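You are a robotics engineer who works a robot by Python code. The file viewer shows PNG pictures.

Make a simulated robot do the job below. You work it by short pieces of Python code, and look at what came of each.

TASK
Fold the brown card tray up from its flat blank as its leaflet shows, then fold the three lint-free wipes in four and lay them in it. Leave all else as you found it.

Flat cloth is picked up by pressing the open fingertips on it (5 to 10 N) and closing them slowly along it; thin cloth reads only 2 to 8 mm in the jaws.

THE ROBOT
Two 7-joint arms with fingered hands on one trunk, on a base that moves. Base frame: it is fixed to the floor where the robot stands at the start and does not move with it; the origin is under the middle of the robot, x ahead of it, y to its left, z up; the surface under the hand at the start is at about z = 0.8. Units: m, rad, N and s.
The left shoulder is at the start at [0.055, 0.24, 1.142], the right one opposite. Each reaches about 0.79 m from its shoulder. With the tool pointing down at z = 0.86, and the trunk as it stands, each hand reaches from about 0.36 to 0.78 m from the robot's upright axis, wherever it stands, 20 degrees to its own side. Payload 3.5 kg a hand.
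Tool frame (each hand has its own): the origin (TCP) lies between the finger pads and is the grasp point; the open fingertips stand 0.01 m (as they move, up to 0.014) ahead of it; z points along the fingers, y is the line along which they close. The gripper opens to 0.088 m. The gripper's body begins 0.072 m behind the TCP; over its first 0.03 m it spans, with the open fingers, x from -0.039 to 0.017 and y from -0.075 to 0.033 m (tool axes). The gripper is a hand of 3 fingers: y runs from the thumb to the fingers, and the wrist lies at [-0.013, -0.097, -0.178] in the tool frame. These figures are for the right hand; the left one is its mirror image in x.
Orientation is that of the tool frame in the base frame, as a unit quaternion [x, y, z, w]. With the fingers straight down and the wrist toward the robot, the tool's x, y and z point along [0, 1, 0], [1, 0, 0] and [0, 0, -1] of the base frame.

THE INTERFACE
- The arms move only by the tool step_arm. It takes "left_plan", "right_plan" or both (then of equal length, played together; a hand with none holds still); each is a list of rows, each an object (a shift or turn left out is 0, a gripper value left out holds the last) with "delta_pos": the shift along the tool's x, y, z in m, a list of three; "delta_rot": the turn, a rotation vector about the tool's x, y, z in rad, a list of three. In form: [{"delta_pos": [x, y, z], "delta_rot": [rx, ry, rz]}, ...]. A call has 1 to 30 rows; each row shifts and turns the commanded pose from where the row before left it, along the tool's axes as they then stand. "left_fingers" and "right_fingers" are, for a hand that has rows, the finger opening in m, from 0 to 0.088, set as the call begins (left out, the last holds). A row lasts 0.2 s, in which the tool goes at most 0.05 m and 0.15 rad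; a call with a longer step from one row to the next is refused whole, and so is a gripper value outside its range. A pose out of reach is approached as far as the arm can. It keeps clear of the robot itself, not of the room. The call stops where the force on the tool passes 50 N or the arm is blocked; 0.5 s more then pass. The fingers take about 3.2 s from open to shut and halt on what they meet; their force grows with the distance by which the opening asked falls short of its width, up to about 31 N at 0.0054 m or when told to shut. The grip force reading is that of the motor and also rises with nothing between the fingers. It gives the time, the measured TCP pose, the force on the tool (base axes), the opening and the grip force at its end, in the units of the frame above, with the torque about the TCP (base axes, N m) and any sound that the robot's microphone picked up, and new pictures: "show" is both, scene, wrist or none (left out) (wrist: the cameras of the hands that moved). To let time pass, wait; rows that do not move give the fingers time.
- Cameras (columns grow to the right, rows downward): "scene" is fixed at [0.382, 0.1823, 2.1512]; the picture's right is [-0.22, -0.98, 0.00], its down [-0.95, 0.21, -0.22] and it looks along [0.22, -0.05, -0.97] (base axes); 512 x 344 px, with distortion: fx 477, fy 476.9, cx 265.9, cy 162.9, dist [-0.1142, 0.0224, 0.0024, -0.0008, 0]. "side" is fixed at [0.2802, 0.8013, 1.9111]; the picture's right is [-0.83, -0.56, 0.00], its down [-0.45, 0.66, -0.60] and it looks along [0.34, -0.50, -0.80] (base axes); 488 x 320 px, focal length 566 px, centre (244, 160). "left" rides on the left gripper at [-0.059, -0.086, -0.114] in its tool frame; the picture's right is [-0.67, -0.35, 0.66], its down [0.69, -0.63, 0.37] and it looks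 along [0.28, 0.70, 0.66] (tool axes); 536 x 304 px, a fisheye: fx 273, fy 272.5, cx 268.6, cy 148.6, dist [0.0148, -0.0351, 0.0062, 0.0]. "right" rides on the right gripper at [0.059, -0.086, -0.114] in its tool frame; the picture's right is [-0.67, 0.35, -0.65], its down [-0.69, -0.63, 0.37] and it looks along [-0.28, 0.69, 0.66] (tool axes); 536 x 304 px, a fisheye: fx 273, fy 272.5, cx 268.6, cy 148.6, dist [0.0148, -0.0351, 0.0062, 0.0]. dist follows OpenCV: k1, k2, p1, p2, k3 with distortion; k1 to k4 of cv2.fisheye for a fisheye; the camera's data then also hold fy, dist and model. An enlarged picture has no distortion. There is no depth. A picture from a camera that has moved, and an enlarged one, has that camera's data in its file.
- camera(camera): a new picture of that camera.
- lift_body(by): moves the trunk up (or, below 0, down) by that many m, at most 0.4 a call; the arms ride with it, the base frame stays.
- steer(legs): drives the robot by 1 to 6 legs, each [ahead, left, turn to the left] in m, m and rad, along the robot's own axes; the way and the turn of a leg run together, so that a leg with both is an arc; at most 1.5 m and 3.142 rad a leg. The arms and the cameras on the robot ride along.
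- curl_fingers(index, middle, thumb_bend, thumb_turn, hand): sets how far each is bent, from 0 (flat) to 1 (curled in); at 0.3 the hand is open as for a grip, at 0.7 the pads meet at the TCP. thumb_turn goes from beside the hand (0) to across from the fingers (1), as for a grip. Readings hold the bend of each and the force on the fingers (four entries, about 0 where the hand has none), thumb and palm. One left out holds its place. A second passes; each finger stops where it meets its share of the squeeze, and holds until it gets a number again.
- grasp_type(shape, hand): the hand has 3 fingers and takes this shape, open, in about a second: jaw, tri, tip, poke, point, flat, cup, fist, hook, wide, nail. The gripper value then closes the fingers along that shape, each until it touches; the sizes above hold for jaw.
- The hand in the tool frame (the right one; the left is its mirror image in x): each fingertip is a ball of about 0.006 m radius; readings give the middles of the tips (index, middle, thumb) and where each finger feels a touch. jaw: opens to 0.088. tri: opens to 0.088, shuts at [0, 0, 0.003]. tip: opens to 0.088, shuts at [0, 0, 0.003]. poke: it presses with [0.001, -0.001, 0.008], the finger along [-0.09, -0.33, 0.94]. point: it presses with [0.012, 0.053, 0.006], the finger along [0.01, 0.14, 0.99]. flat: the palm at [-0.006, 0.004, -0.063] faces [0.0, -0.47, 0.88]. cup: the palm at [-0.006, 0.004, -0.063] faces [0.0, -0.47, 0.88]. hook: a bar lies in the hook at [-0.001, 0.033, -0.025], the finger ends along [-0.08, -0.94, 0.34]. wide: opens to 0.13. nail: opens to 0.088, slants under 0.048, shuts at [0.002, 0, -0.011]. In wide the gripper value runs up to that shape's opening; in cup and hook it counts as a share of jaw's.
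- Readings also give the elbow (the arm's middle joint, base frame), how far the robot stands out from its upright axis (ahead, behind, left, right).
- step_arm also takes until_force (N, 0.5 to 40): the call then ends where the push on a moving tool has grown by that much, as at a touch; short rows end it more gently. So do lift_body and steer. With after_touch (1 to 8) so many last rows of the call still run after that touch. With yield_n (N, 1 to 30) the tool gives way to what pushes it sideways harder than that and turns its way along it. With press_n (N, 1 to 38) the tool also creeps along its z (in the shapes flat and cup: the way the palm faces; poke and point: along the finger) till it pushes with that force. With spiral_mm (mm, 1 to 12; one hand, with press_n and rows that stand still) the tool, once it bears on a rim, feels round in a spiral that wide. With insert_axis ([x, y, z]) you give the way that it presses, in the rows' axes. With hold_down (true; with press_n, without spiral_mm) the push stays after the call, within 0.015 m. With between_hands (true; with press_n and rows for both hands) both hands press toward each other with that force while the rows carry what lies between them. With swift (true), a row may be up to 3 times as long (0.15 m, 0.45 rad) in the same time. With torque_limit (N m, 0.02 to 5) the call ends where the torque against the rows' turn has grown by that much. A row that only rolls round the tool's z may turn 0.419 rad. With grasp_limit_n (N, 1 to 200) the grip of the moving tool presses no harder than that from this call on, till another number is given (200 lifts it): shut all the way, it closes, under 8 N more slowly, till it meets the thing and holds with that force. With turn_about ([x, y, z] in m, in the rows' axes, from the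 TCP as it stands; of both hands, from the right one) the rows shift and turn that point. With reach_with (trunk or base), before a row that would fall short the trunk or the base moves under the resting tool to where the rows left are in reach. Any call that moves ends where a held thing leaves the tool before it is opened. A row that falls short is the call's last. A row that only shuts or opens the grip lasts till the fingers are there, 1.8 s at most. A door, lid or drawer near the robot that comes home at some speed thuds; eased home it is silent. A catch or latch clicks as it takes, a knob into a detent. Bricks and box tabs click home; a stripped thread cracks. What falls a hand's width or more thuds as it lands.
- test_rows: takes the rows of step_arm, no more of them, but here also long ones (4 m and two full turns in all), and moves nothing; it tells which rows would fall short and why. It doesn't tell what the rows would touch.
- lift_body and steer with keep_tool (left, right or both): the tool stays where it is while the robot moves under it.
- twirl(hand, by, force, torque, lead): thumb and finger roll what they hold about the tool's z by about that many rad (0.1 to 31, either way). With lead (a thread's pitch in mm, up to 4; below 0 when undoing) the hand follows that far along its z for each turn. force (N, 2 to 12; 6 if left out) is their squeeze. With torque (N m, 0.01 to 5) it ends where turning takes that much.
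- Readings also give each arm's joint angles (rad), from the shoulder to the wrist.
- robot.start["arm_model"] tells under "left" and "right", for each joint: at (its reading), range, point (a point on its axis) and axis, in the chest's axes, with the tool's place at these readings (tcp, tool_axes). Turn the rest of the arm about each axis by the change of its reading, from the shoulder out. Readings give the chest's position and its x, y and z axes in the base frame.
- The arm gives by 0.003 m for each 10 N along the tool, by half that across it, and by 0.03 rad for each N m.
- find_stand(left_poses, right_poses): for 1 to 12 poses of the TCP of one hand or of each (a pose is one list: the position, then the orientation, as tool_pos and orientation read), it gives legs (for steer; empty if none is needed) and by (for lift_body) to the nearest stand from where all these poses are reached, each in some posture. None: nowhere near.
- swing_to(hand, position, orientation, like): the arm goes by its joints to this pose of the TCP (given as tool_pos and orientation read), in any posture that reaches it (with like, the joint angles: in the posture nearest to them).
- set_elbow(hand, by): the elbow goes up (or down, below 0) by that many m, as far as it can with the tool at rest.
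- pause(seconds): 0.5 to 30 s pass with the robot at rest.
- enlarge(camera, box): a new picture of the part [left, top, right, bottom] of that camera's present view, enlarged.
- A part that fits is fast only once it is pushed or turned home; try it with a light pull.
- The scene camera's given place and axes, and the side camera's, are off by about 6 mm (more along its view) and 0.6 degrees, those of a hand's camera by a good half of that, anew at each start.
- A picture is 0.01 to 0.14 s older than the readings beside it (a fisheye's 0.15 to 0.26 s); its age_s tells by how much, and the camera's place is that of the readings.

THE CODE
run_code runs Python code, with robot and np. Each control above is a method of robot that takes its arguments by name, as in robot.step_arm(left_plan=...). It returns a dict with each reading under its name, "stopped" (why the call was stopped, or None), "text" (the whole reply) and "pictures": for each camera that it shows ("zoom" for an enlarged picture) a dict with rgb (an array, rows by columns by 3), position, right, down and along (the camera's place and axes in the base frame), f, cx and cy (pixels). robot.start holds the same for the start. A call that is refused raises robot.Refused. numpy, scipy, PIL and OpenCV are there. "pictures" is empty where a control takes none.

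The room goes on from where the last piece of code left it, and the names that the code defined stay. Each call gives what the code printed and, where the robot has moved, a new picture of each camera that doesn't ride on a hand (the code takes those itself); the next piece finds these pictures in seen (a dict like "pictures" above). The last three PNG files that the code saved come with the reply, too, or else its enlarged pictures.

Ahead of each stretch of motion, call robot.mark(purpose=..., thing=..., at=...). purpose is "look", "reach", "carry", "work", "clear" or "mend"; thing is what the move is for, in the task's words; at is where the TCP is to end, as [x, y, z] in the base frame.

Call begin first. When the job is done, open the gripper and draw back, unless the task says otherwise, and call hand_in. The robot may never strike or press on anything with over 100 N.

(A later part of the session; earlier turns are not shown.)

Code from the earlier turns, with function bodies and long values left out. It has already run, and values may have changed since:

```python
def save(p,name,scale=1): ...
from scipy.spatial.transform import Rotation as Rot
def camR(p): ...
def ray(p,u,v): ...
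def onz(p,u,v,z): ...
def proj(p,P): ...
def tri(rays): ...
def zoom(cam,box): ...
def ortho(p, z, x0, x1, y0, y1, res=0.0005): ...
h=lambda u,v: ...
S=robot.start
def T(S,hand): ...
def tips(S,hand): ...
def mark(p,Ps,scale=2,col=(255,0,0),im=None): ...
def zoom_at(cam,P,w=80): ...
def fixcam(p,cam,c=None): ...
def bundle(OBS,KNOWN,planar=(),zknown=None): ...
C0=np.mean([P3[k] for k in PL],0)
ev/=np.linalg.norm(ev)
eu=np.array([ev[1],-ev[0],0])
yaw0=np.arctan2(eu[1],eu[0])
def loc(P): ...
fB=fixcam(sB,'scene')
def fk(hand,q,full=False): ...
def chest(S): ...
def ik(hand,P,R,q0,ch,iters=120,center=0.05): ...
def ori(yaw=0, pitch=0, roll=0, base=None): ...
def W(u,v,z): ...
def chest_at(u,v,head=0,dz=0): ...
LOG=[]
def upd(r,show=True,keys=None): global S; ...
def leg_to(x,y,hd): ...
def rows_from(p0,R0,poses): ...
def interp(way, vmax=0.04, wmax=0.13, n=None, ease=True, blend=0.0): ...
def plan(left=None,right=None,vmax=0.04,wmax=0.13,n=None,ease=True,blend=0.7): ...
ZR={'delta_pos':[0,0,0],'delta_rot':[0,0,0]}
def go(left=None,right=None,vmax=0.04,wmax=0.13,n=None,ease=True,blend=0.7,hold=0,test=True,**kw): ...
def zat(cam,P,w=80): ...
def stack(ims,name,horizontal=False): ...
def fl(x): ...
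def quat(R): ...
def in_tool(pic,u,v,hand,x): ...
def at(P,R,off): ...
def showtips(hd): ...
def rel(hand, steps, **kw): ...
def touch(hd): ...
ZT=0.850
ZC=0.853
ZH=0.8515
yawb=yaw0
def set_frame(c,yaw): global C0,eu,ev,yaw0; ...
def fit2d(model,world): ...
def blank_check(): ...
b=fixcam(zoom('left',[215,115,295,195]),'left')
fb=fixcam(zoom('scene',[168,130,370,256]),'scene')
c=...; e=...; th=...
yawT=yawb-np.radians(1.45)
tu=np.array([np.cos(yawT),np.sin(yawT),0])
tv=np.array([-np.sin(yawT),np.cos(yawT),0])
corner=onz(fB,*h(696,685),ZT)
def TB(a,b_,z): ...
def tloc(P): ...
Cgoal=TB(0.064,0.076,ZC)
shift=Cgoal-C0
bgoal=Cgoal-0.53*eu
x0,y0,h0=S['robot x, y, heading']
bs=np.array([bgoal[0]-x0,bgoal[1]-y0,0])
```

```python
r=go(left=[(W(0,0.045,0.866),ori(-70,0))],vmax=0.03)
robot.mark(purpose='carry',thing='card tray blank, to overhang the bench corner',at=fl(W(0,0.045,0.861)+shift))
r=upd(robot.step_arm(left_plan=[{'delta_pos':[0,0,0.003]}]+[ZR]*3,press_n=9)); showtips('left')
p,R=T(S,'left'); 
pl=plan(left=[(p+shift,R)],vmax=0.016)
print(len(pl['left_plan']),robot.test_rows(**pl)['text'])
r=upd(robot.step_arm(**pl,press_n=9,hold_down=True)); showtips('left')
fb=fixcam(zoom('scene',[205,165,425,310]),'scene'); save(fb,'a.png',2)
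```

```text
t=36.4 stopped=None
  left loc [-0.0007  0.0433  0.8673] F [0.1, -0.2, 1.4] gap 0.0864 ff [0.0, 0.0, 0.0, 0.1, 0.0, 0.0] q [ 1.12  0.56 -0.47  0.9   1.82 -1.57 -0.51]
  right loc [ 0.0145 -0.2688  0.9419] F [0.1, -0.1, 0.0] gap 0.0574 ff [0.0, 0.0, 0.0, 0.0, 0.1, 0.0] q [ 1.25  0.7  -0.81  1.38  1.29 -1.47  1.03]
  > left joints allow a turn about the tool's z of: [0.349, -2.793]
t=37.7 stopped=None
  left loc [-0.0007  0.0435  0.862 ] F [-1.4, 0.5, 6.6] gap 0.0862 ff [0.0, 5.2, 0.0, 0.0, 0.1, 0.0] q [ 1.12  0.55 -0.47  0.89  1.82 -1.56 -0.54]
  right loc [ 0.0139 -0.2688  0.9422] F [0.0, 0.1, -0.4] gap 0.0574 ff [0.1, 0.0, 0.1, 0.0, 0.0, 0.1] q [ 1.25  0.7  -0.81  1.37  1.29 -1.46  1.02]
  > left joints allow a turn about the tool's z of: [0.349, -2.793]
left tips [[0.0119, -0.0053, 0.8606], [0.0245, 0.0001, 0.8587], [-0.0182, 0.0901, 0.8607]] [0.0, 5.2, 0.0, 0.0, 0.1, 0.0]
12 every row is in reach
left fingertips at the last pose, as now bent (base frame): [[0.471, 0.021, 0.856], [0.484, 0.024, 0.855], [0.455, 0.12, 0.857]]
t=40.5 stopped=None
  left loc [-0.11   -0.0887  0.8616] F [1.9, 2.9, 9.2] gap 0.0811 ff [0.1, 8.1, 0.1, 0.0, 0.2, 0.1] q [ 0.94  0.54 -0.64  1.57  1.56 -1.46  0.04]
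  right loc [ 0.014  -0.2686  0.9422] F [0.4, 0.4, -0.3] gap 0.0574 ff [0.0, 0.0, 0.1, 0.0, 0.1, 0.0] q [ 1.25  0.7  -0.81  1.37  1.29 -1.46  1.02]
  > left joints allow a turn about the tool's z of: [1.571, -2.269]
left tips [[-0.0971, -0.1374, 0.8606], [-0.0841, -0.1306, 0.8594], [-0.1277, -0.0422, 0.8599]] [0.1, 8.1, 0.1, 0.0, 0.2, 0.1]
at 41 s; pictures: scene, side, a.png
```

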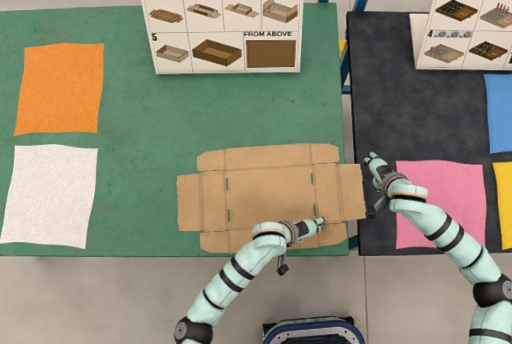

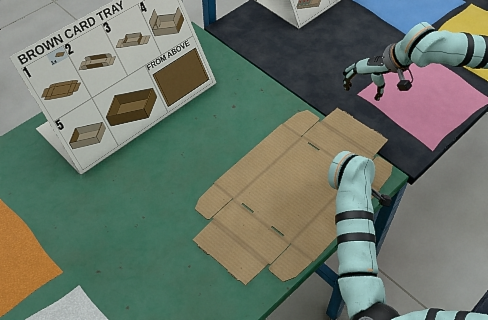

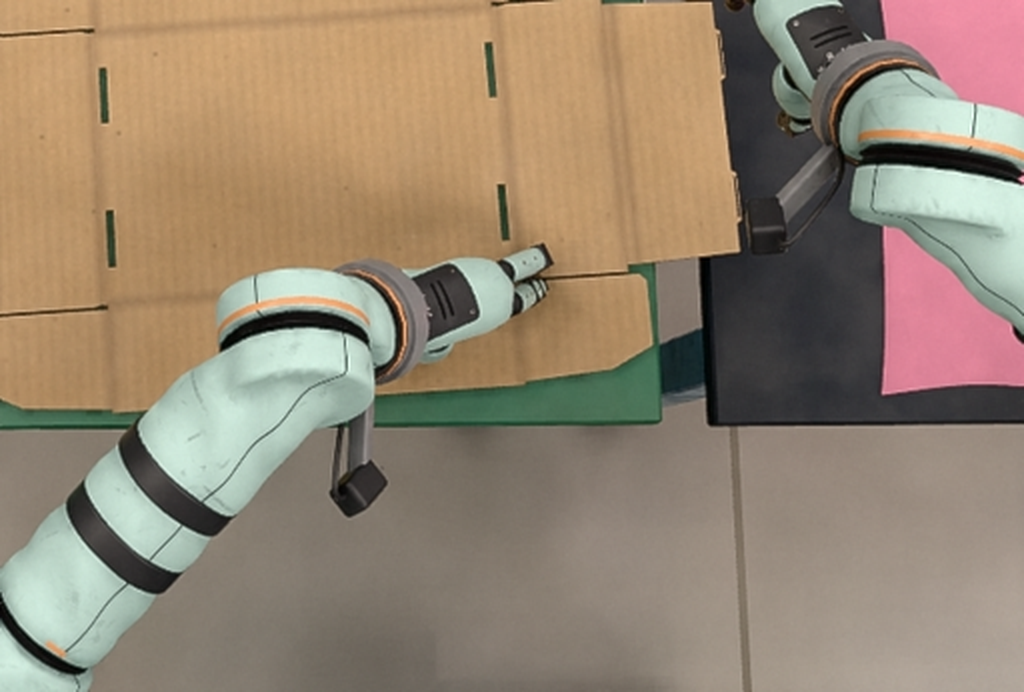

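```python
print(S['left_touch'],S['left_fingertips'],S['left_bend'],S['left_ft_torque'])
for t in LOG[-3:]: print([l for l in t.split('\n') if l.startswith(('left_touch','left_fingertips','left_contact'))])
b=fixcam(zoom('left',[215,115,295,195]),'left'); mark(b,tips(S,'left')).save('a.png')
fb=fixcam(zoom('scene',[168,130,370,262]),'scene'); save(fb,'b.png',2)
c=fixcam(robot.camera(camera='right')['pictures']['right'],'right'); mark(c,tips(S,'left')).save('c.png')
```

```text
[None, [0.0069, 0.0523, 0.0097], None] [[-0.0049, 0.0501, 0.0017], [0.0097, 0.0482, 0.003], [-0.0004, -0.0498, 0.001]] [0.3, 0.31, 0.34, 0.97] [-0.19, -0.22, 0.2]
['left_contact_force: [0.1, -0.2, 1.4]', 'left_fingertips: [[-0.0049, 0.0501, 0.0017], [0.0088, 0.0494, 0.0036], [-0.0004, -0.0498, 0.001]]']
['left_contact_force: [-1.4, 0.5, 6.6]', 'left_fingertips: [[-0.0049, 0.0501, 0.0017], [0.0088, 0.0494, 0.0036], [-0.0004, -0.0498, 0.001]]', 'left_touch: [-, [0.0078, 0.0525, 0.0091], -]']
['left_contact_force: [1.9, 2.9, 9.2]', 'left_fingertips: [[-0.0049, 0.0501, 0.0017], [0.0097, 0.0482, 0.003], [-0.0004, -0.0498, 0.001]]', 'left_touch: [-, [0.0069, 0.0523, 0.0097], -]']
at 44 s; pictures: a.png, b.png, c.png
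```

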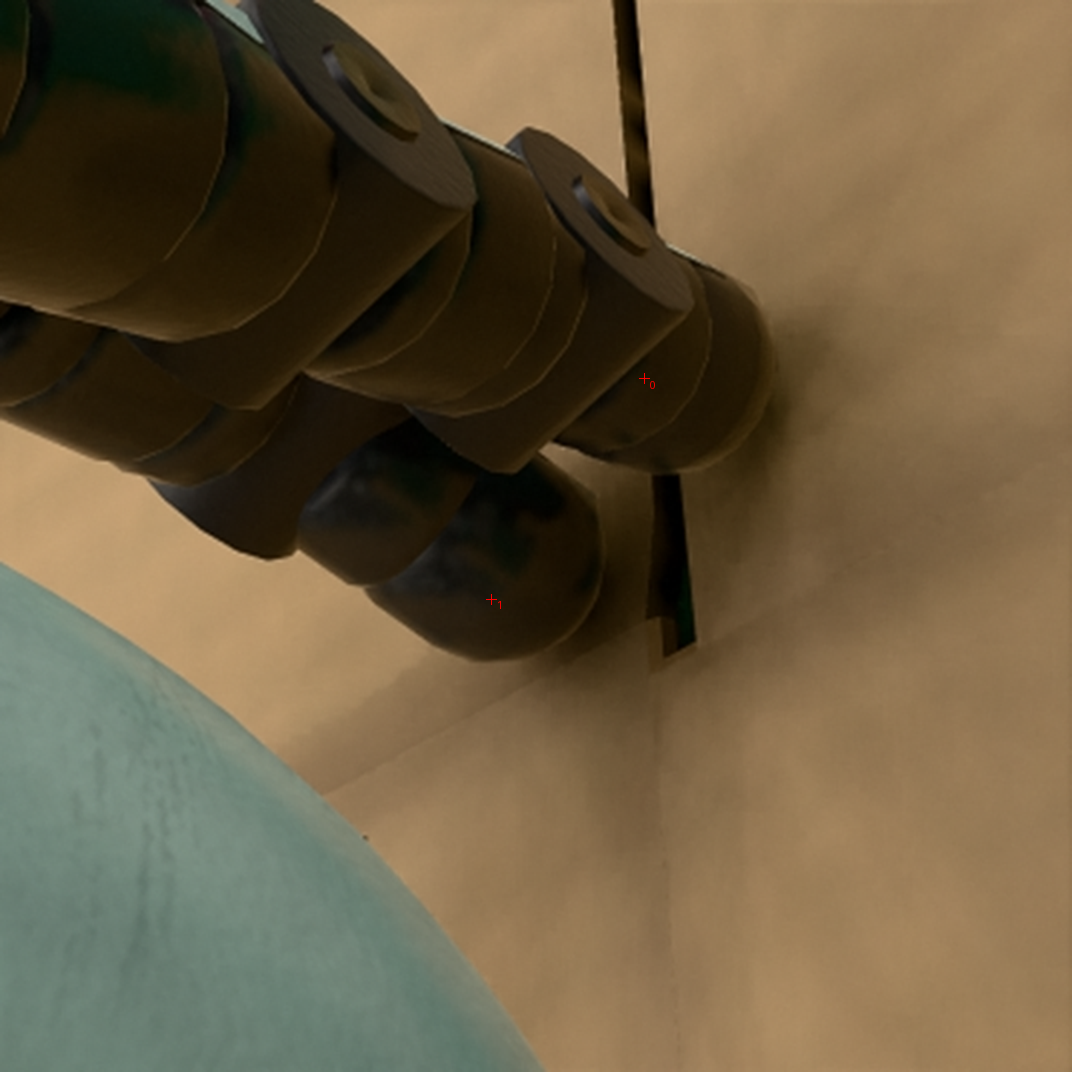

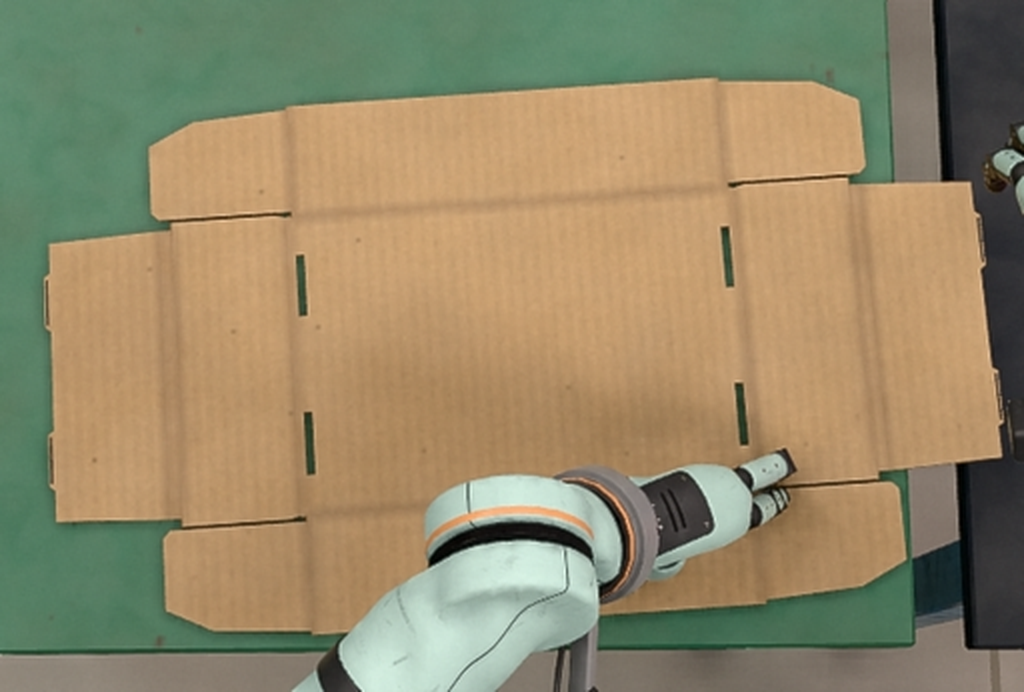

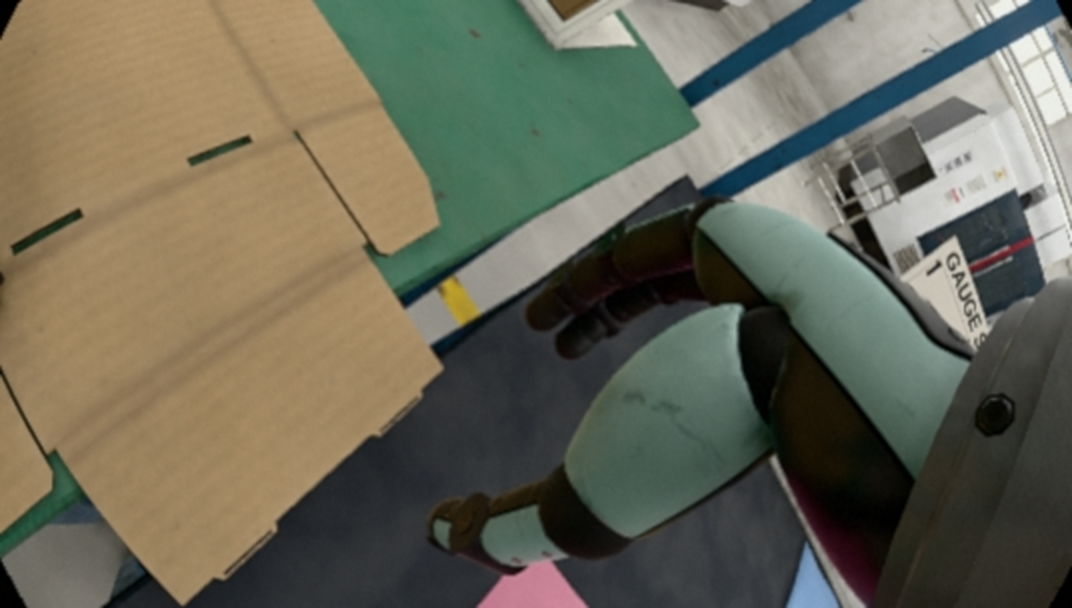

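```python
c,th,e=fit2d([(-0.0433,0.117),(0.0433,0.117),(0.0433,-0.117),(-0.0433,-0.117),(0.0757,0.2545),(0.0757,-0.2545),(-0.0757,0.2545),(-0.0757,-0.2545)],
 [onz(fb,*h(u,v),ZC) for u,v in [(309.5,443),(302,285),(727.5,257),(741,413),(49,244),(970,182),(56,521),(1002,457)]])
print(loc([*c,0]),np.degrees(th-yaw0),e); set_frame(c,th); shift=Cgoal-C0; print('shift',shift@eu,shift@ev)
robot.mark(purpose='mend',thing='floor of the card tray blank',at=fl(W(0,0.035,0.861)))
r=go(left=[(W(-0.09,-0.07,0.885),ori(-70,0)),(W(0,0.035,0.875),ori(-70,0))],left_fingers=0.088)
r=upd(robot.grasp_type(shape='nail',hand='left'),False); print(S['left_fingertips'])
r=upd(robot.step_arm(left_plan=[{'delta_pos':[0,0,0.006]},{'delta_pos':[0,0,0.004]}]+[ZR]*4,press_n=9)); showtips('left'); print(S['left_touch'],S['left_fingertips'])
```

```text
[-0.0055 -0.0075  0.    ] -0.6048218541679862 0.0006216920356006406
shift -0.10280584457470097 -0.1265279491060147
t=45.3 stopped=None
  left loc [0.0004 0.0337 0.8717] F [-0.9, -0.6, 1.4] gap 0.0815 ff [0.0, 0.0, 0.0, 0.0, 0.0, 0.0] q [ 1.14  0.55 -0.51  0.93  1.83 -1.58 -0.47]
  right loc [ 0.0228 -0.2612  0.9419] F [0.3, 0.2, 0.3] gap 0.0574 ff [0.0, 0.0, 0.0, 0.0, 0.0, 0.1] q [ 1.25  0.7  -0.81  1.38  1.29 -1.47  1.03]
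  > left joints allow a turn about the tool's z of: [0.349, -2.793]
[[-0.0014, 0.0502, 0.0024], [0.0069, -0.0026, -0.0372], [-0.001, -0.0492, 0.0013]]
t=48.1 stopped=None
  left loc [-0.0006  0.0336  0.859 ] F [-1.7, -1.2, 7.4] gap 0.0827 ff [4.3, 0.0, 0.0, 0.1, 1.7, 0.1] q [ 1.13  0.54 -0.51  0.91  1.81 -1.55 -0.51]
  right loc [ 0.0222 -0.2613  0.9421] F [0.2, 0.1, 0.3] gap 0.0574 ff [0.0, 0.0, 0.0, 0.0, 0.1, 0.0] q [ 1.25  0.7  -0.81  1.37  1.29 -1.46  1.02]
  > left joints allow a turn about the tool's z of: [0.349, -2.793]
left tips [[0.016, -0.0139, 0.8575], [0.0064, 0.0386, 0.8977], [-0.0172, 0.0812, 0.8591]] [4.3, 0.0, 0.0, 0.1, 1.7, 0.1]
[[0.0, 0.0509, 0.0056], None, [0.0002, -0.0496, 0.0068]] [[-0.0002, 0.0503, 0.0009], [0.0081, -0.0029, -0.0387], [0.0002, -0.0504, 0.0005]]
at 48 s; pictures: scene, side
```

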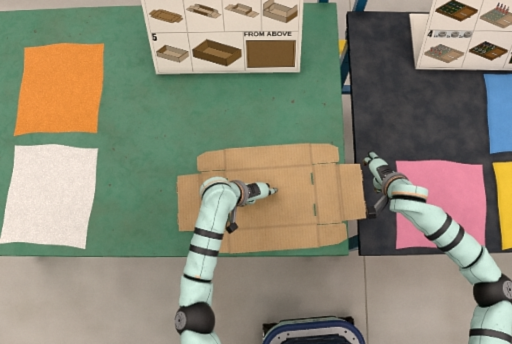

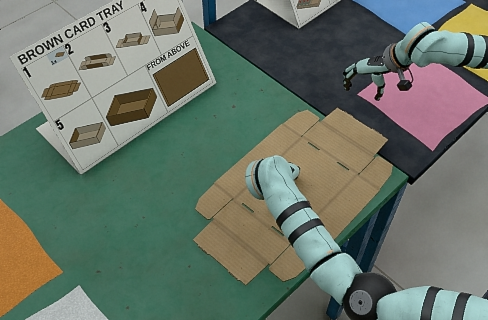

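```python
robot.mark(purpose='carry',thing='card tray blank, to overhang the bench corner',at=fl(W(0,0.035,0.859)+shift))
p,R=T(S,'left'); p_start=p.copy()
r=upd(robot.step_arm(**plan(left=[(p+0.25*shift,R)],vmax=0.014),press_n=8)); showtips('left')
def outline(dC=np.zeros(3)): return [W(su*a,sv*b_,ZC)+dC for su in(1,-1) for sv in (1,-1) for a,b_ in[(0.0433,0.117),(0.0757,0.2545),(0.145,0.1205)]]
fb=fixcam(zoom('scene',[172,130,392,280]),'scene'); mark(fb,outline(0.25*shift)).save('a.png')
```

```text
t=49.4 stopped=None
  left loc [-0.025   0.0015  0.86  ] F [3.4, -0.5, 8.8] gap 0.0738 ff [8.2, 0.0, 0.1, 0.0, 0.3, 0.0] q [ 1.06  0.55 -0.54  1.12  1.77 -1.52 -0.36]
  right loc [ 0.0223 -0.2611  0.9421] F [0.2, -0.5, 0.6] gap 0.0574 ff [0.0, 0.0, 0.1, 0.1, 0.0, 0.0] q [ 1.25  0.7  -0.81  1.37  1.29 -1.46  1.02]
  > left joints allow a turn about the tool's z of: [0.524, -2.967]
left tips [[-0.0092, -0.0422, 0.8583], [-0.0182, 0.0068, 0.8987], [-0.0418, 0.049, 0.8597]] [8.2, 0.0, 0.1, 0.0, 0.3, 0.0]
at 50 s; pictures: scene, side, a.png
```

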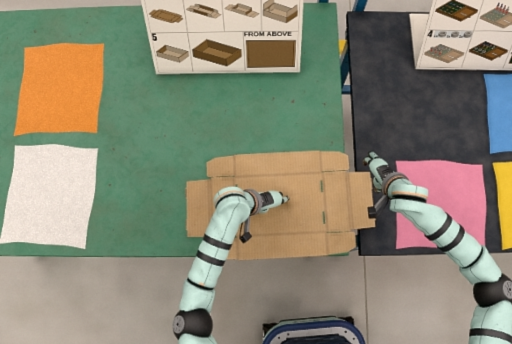

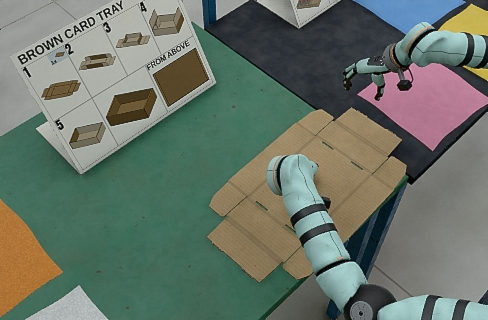

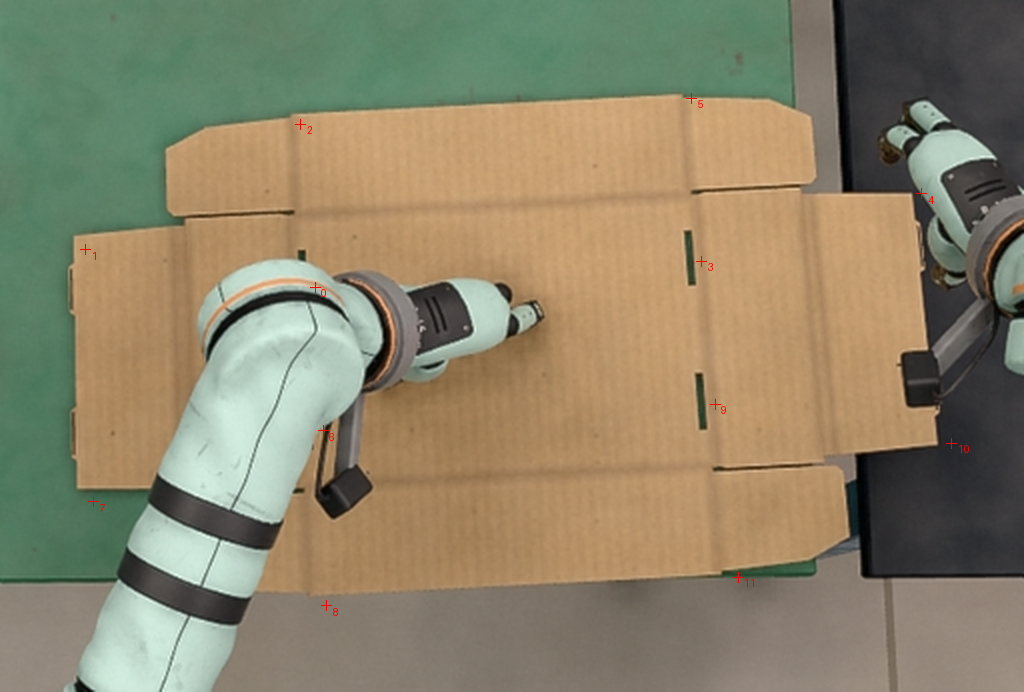

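```python
p,R=T(S,'left')
goal=p_start+shift-0.004*eu-0.008*ev; goal[2]=p[2]
R2=Rot.from_euler('z',np.radians(2.5)).as_matrix()@R@Rot.from_euler('X',-np.radians(0.7)).as_matrix()
r=upd(robot.step_arm(**plan(left=[(goal,R2)],vmax=0.014),press_n=8,hold_down=True)); showtips('left')
fb=fixcam(zoom('scene',[205,155,425,305]),'scene'); mark(fb,outline(shift)).save('a.png')
save(zoom('side',[190,80,470,300]),'b.png',2)
```

```text
t=54.2 stopped=None
  left loc [-0.1083 -0.0995  0.8618] F [3.2, 2.3, 8.6] gap 0.0748 ff [8.1, 0.1, 0.0, 0.1, 0.1, 0.0] q [ 0.96  0.52 -0.68  1.57  1.53 -1.45  0.11]
  right loc [ 0.0224 -0.2609  0.9423] F [-0.2, -0.6, 0.8] gap 0.0574 ff [0.0, 0.0, 0.0, 0.0, 0.1, 0.0] q [ 1.25  0.7  -0.81  1.37  1.29 -1.46  1.02]
  > left joints allow a turn about the tool's z of: [1.571, -2.094]
left tips [[-0.0926, -0.1372, 0.8582], [-0.1019, -0.0936, 0.9005], [-0.1272, -0.052, 0.8604]] [8.1, 0.1, 0.0, 0.1, 0.1, 0.0]
at 55 s; pictures: scene, side, a.png, b.png
```

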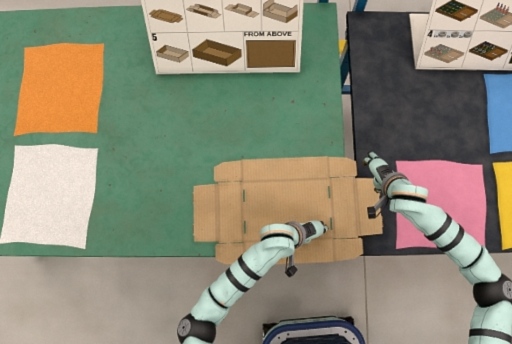

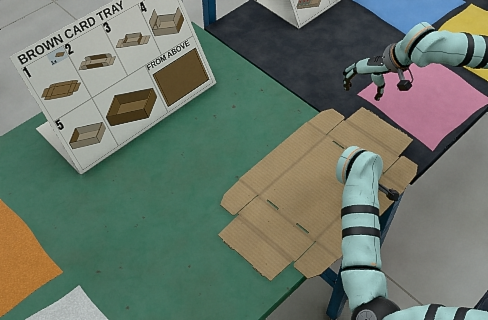

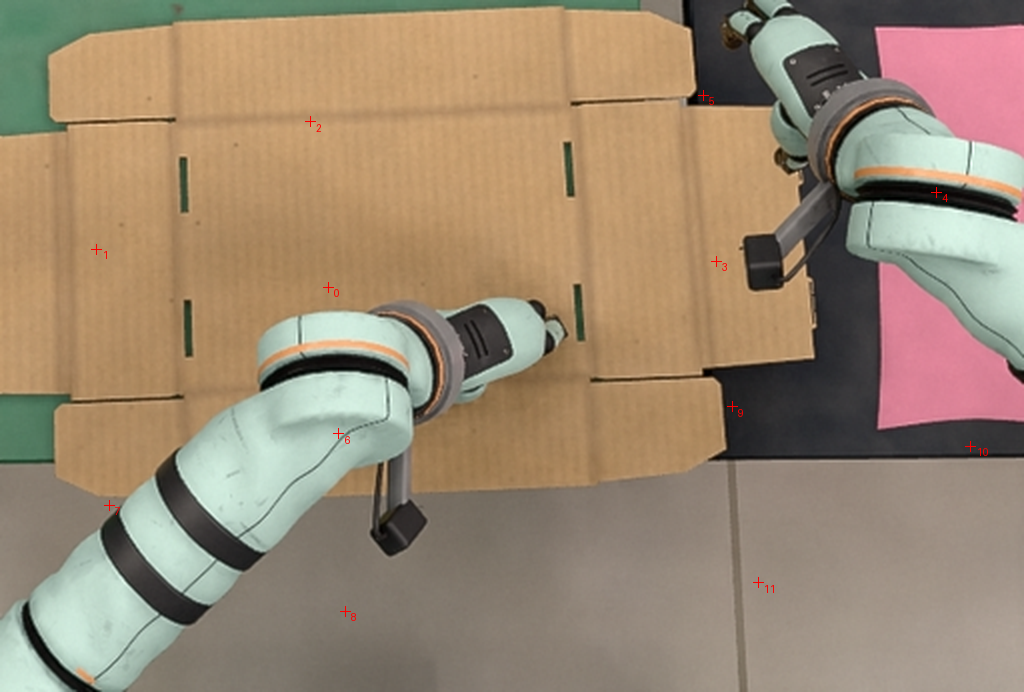

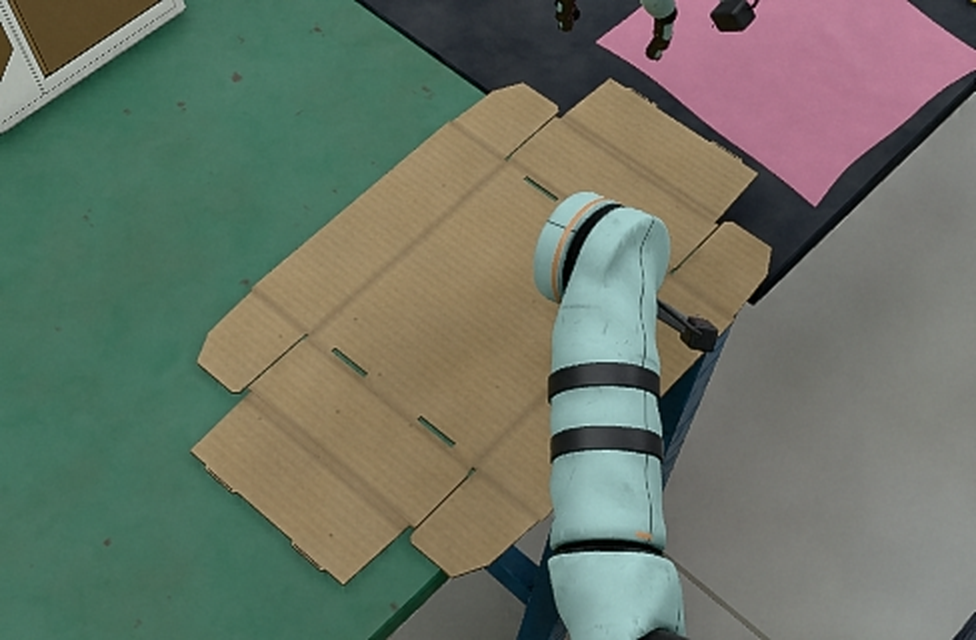

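```python
c,th,e=fit2d([(-0.0433,0.117),(0.0433,0.117),(0.0433,-0.117),(-0.0433,-0.117),(0.145,0.1205),(0.145,-0.1205),(-0.0757,-0.2545)],
 [onz(fb,*h(u,v),ZC) for u,v in [(188,328),(184,185),(568.5,169),(579,312),(173,22),(562,6),(815,359)]])
print(loc([*c,0]),np.degrees(th-yaw0),e); set_frame(c,th); print('centre on bench',tloc(C0),np.degrees(yaw0-yawT))
for v in(-0.1,-0.04,0.05): print(v,tloc(W(-0.145,v,0)))
print('base',loc([*S['robot x, y, heading'][:2],0]))
ch=chest(S); q=S['right_joint angles']
for n,u,v,z,ya,pi in [('a',-0.15,-0.04,0.93,0,35),('b',-0.125,-0.04,0.856,0,40),('c',-0.06,-0.04,0.9,0,5)]:
    q,e,mg,el=ik('right',W(u,v,z),ori(ya,pi),q,ch); print(n,q.round(2),'err %.4f margin %.2f'%(e,mg),tloc(el).round(2))
robot.mark(purpose='reach',thing='near long wall of the card tray',at=fl(W(-0.14,-0.04,0.86)))
r=go(left=[(W(-0.07,-0.04,0.885),ori(-70,0)),(W(-0.01,0.05,0.882),ori(-70,0)),(W(0,0.06,0.868),ori(-70,0))],
     right=[(W(-0.10,-0.17,0.93),ori(5,20)),(W(-0.155,-0.07,0.905),ori(0,38))],left_fingers=0.088,right_fingers=0.045,blend=1.5)
print(S['right_fingertips'],S['left_fingertips']); showtips('right'); showtips('left')
mark(zat('side',tips(S,'right').mean(0),110),tips(S,'right')).save('a.png')
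```

```text
[-0.038  -0.0424  0.    ] -1.5572506588363055 0.0011701052032511705
centre on bench [0.1234 0.164  0.853 ] 2.0724451627514515
-0.1 [-0.0179  0.0588  0.    ]
-0.04 [-0.0201  0.1188  0.    ]
0.05 [-0.0233  0.2087  0.    ]
base [-0.5936 -0.1055  0.    ]
a [ 0.66  0.03 -0.99  1.99 -0.03 -2.06  1.69] err 0.0000 margin 0.44 [-0.23 -0.15  0.88]
b [ 0.55  0.07 -1.03  1.77 -0.37 -1.69  1.72] err 0.0000 margin 0.47 [-0.26 -0.17  0.87]
c [ 0.93 -0.02 -0.6   1.58  0.6  -2.09  1.57] err 0.0000 margin 0.38 [-0.17 -0.12  0.94]
t=57.3 stopped=None
  left loc [-0.001   0.0601  0.865 ] F [0.3, -0.8, 0.3] gap 0.079 ff [0.1, 0.1, 0.0, 0.0, 0.0, 0.0] q [ 1.03  0.61 -0.55  1.19  1.82 -1.54 -0.35]
  right loc [-0.156  -0.069   0.9057] F [2.0, -2.1, -0.2] gap 0.0443 ff [0.0, 0.0, 0.0, 0.0, 0.0, 0.0] q [ 0.86  0.29 -1.25  2.07  0.27 -2.32  2.19]
  > left joints allow a turn about the tool's z of: [0.698, -2.967]
  > right joints allow a turn about the tool's z of: [0.698, -2.443]
[[0.0043, 0.0278, 0.0033], [-0.01, 0.0279, 0.003], [-0.0004, -0.0293, 0.0018]] [[-0.0001, 0.046, 0.0032], [0.0081, -0.0029, -0.0387], [0.0004, -0.0512, 0.0011]]
right tips [[-0.132, -0.0647, 0.9203], [-0.1322, -0.079, 0.9205], [-0.1779, -0.0693, 0.8862]] [0.0, 0.0, 0.0, 0.0, 0.0, 0.0]
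left tips [[0.0146, 0.0169, 0.8615], [0.006, 0.0655, 0.9037], [-0.0182, 0.1084, 0.8642]] [0.1, 0.1, 0.0, 0.0, 0.0, 0.0]
at 57 s; pictures: scene, side, a.png
```

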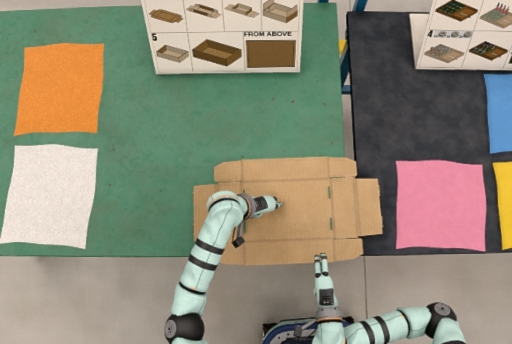

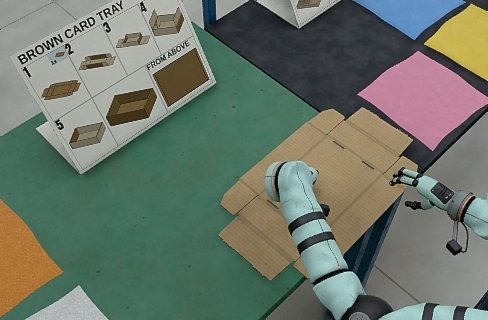

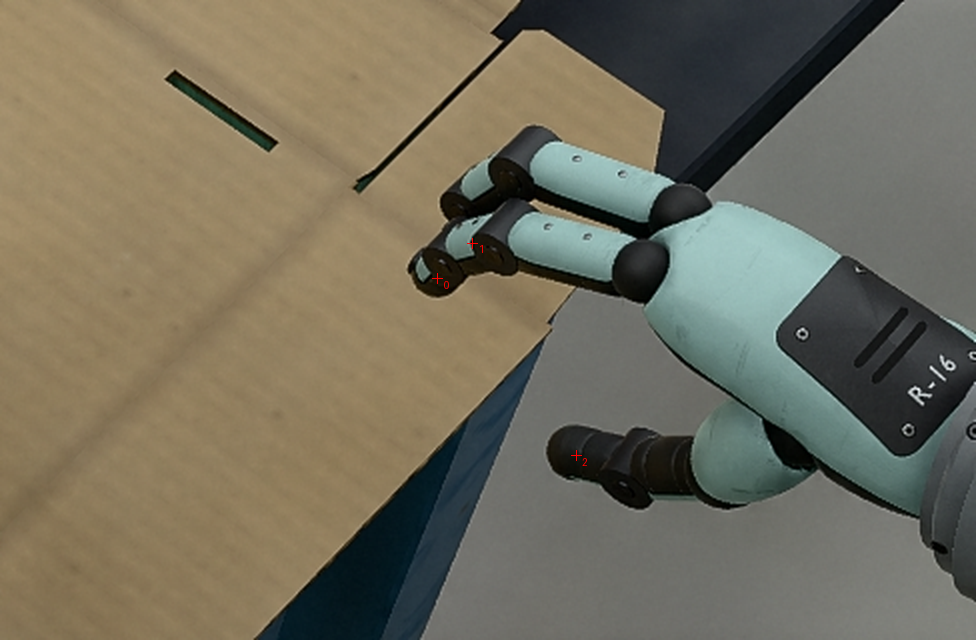

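```python
robot.mark(purpose='work',thing='hold down the floor of the card tray',at=fl(W(0,0.06,0.86)))
r=upd(robot.step_arm(left_plan=[{'delta_pos':[0,0,0.003]}]+[ZR]*3,press_n=10,hold_down=True)); showtips('left')
ot=np.array([-0.0004,-0.0293,0.0018])
def wallpt(side,th,rad,off,v):
    # long wall: side=+1 far, -1 near; th deg; rad from hinge; off = distance outside mid-plane
    t=np.radians(th); a=rad*np.cos(t)+off*np.sin(t); z=rad*np.sin(t)-off*np.cos(t)
    return W(side*(0.083+a),v,ZH+z)
robot.mark(purpose='work',thing='fold up the near long wall',at=fl(W(-0.06,-0.04,0.90)))
Rn=ori(0,38)
way=[at(W(-0.164,-0.045,0.85),Rn,ot),at(W(-0.158,-0.04,0.838),Rn,ot),at(W(-0.141,-0.04,0.838),Rn,ot),at(wallpt(-1,15,0.055,0.011,-0.04),Rn,ot)]
r=go(right=way,vmax=0.011,blend=0.4); showtips('right'); print(S['right_elbow'],S['right_touch'] if 'right_touch' in r else None)
mark(zat('side',W(-0.1,0,0.87),190),tips(S,'right')).save('a.png')
save(robot.camera(camera='right')['pictures']['right'],'b.png',2)
```

```text
t=58.5 stopped=None
  left loc [-0.0008  0.0599  0.8591] F [-1.4, 2.6, 9.4] gap 0.0793 ff [7.1, 0.0, 0.0, 0.1, 2.4, 0.0] q [ 1.02  0.6  -0.55  1.18  1.81 -1.52 -0.37]
  right loc [-0.1565 -0.0694  0.9053] F [1.7, -1.2, -0.7] gap 0.0443 ff [0.0, 0.0, 0.1, 0.0, 0.0, 0.0] q [ 0.86  0.29 -1.25  2.07  0.28 -2.31  2.19]
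  > left joints allow a turn about the tool's z of: [0.698, -2.967]
left tips [[0.0153, 0.0153, 0.8559], [0.006, 0.0655, 0.8978], [-0.0182, 0.108, 0.858]] [7.1, 0.0, 0.0, 0.1, 2.4, 0.0]
t=61.2 stopped=None
  left loc [-0.0004  0.059   0.8593] F [-0.1, -0.4, 9.5] gap 0.0775 ff [3.6, 0.0, 0.0, 0.0, 5.0, 0.0] q [ 1.03  0.6  -0.55  1.18  1.81 -1.53 -0.36]
  right loc [-0.116  -0.0409  0.8739] F [-2.6, 0.0, -4.3] gap 0.049 ff [0.1, 0.0, 0.0, 0.0, 3.4, 0.0] q [ 0.96  0.25 -1.3   1.83  0.24 -2.13  2.22]
  > right joints allow a turn about the tool's z of: [0.873, -2.269]
right tips [[-0.0921, -0.0366, 0.8885], [-0.0922, -0.0509, 0.8888], [-0.1405, -0.0421, 0.8515]] [0.1, 0.0, 0.0, 0.0, 3.4, 0.0]
[0.191, -0.184, 0.943] [None, None, [0.0, -0.0302, -0.0053]]
at 62 s; pictures: scene, side, a.png, b.png
```

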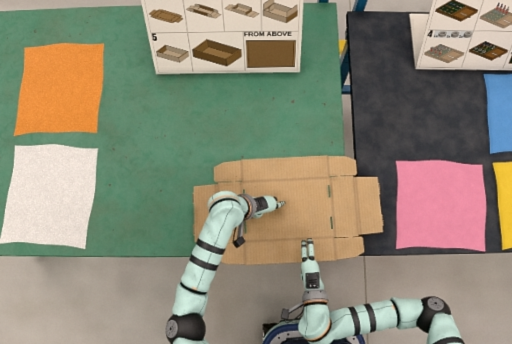

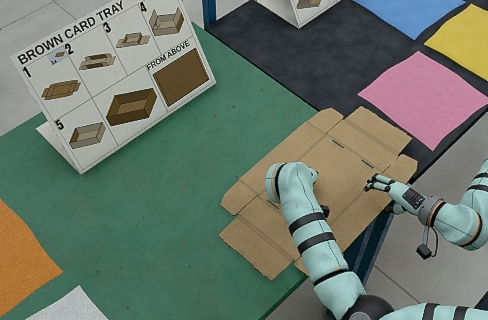

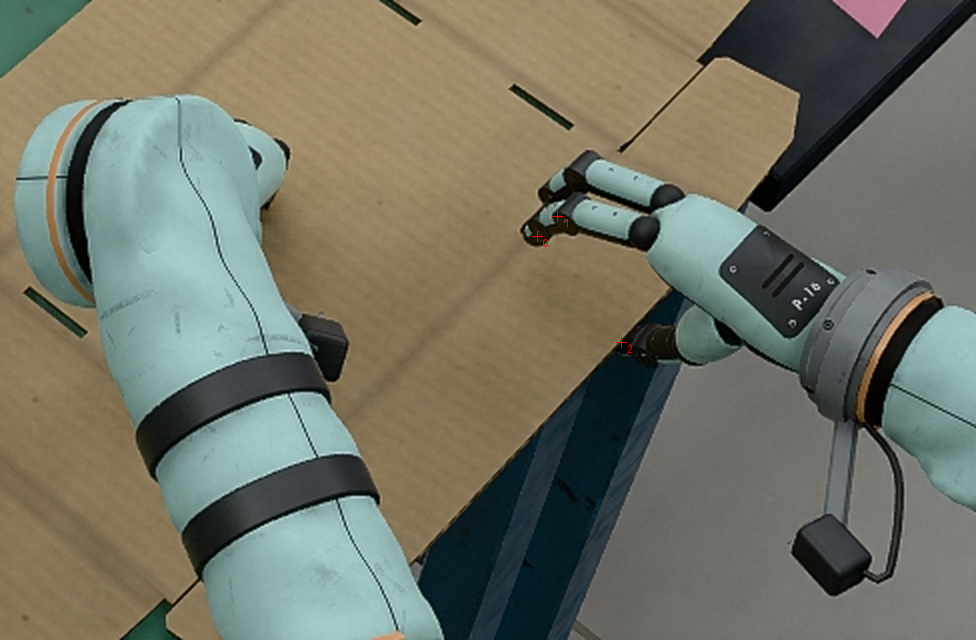

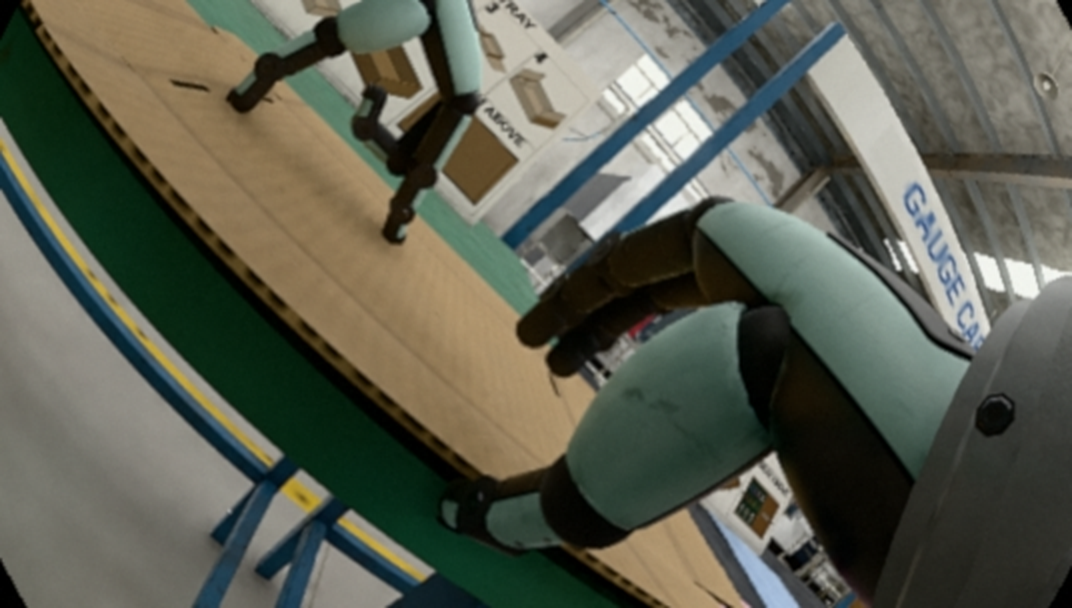

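```python
save(zoom('right',[0,0,200,200]),'a.png',2); save(zoom('right',[150,150,350,304]),'b.png',2)
save(robot.camera(camera='left')['pictures']['left'],'c.png',2)
```

```text
at 65 s; pictures: a.png, b.png, c.png
```

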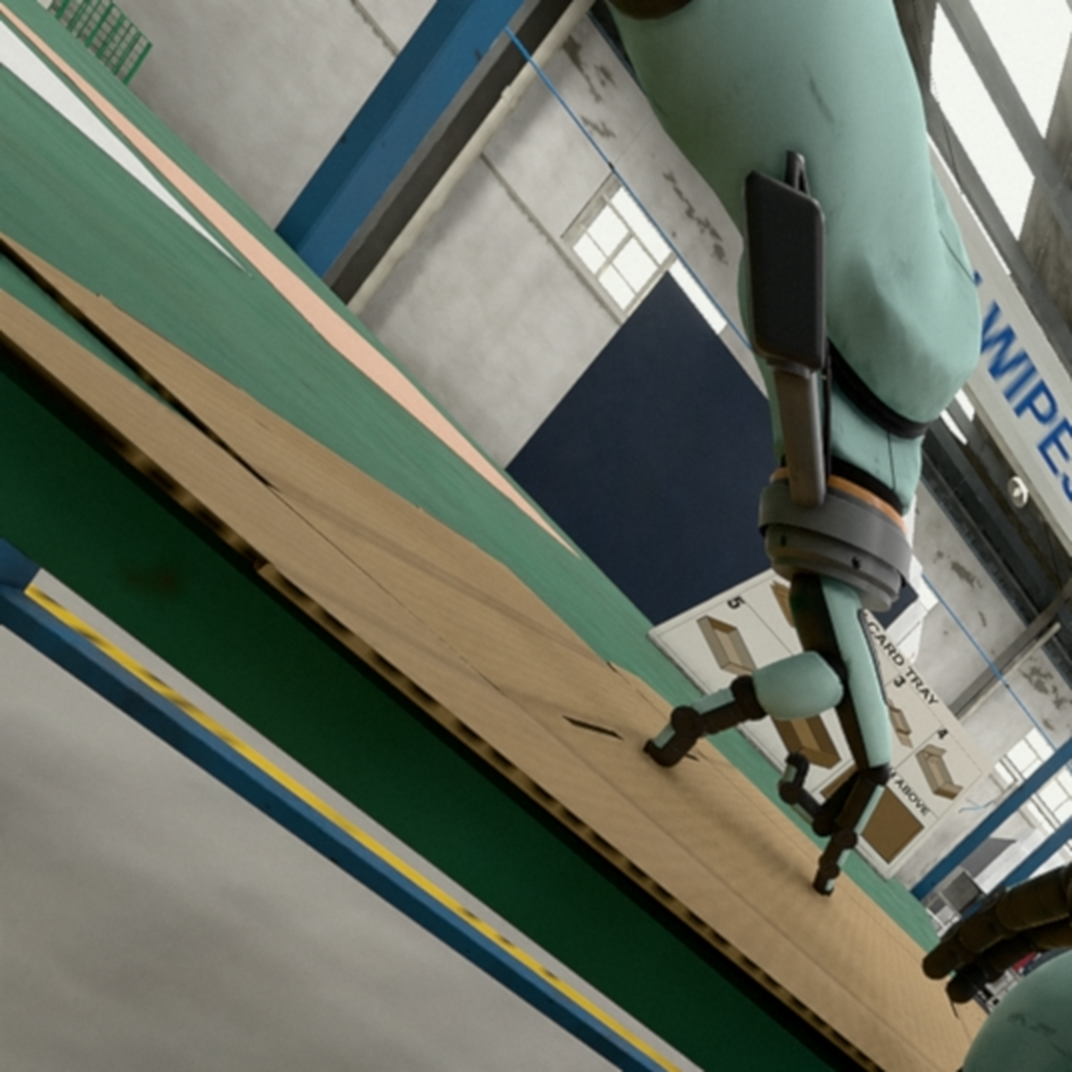

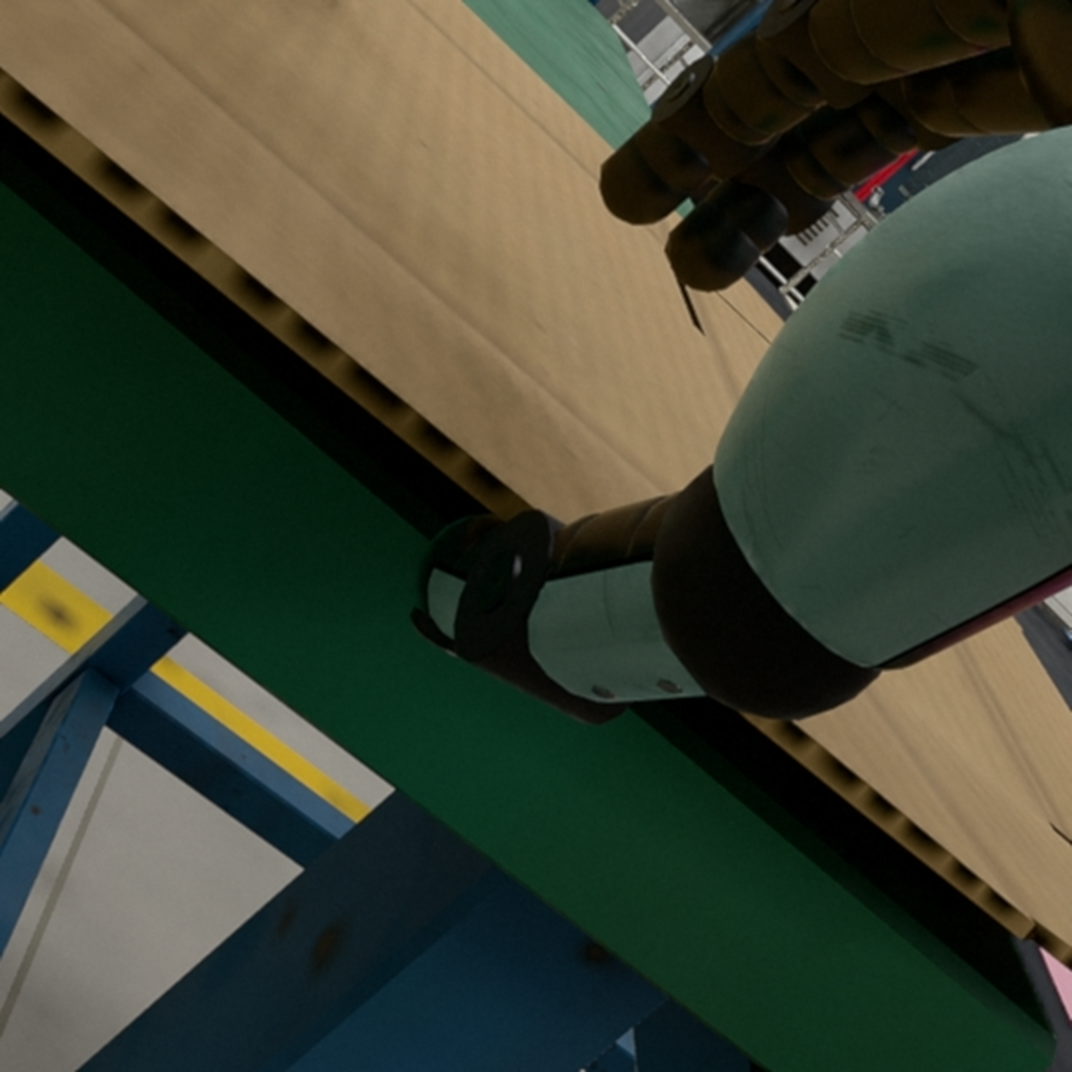

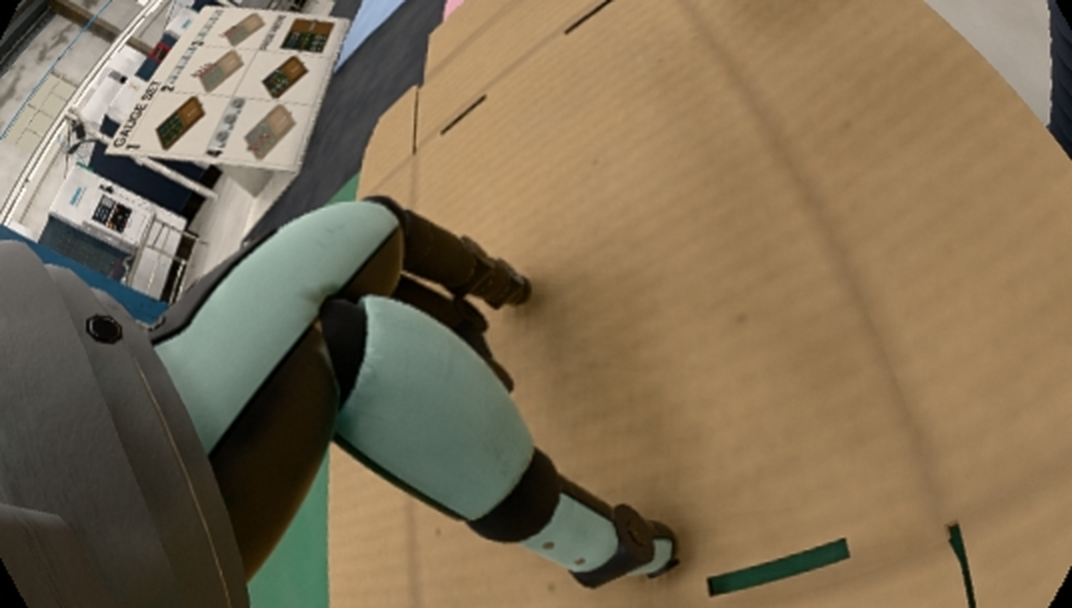

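```python
save(zoom('right',[100,0,300,90]),'a.png',2); save(zoom('right',[370,0,536,200]),'b.png',2)
save(zoom('left',[0,0,190,190]),'c.png',2)
```

```text
at 68 s; pictures: a.png, b.png, c.png
```

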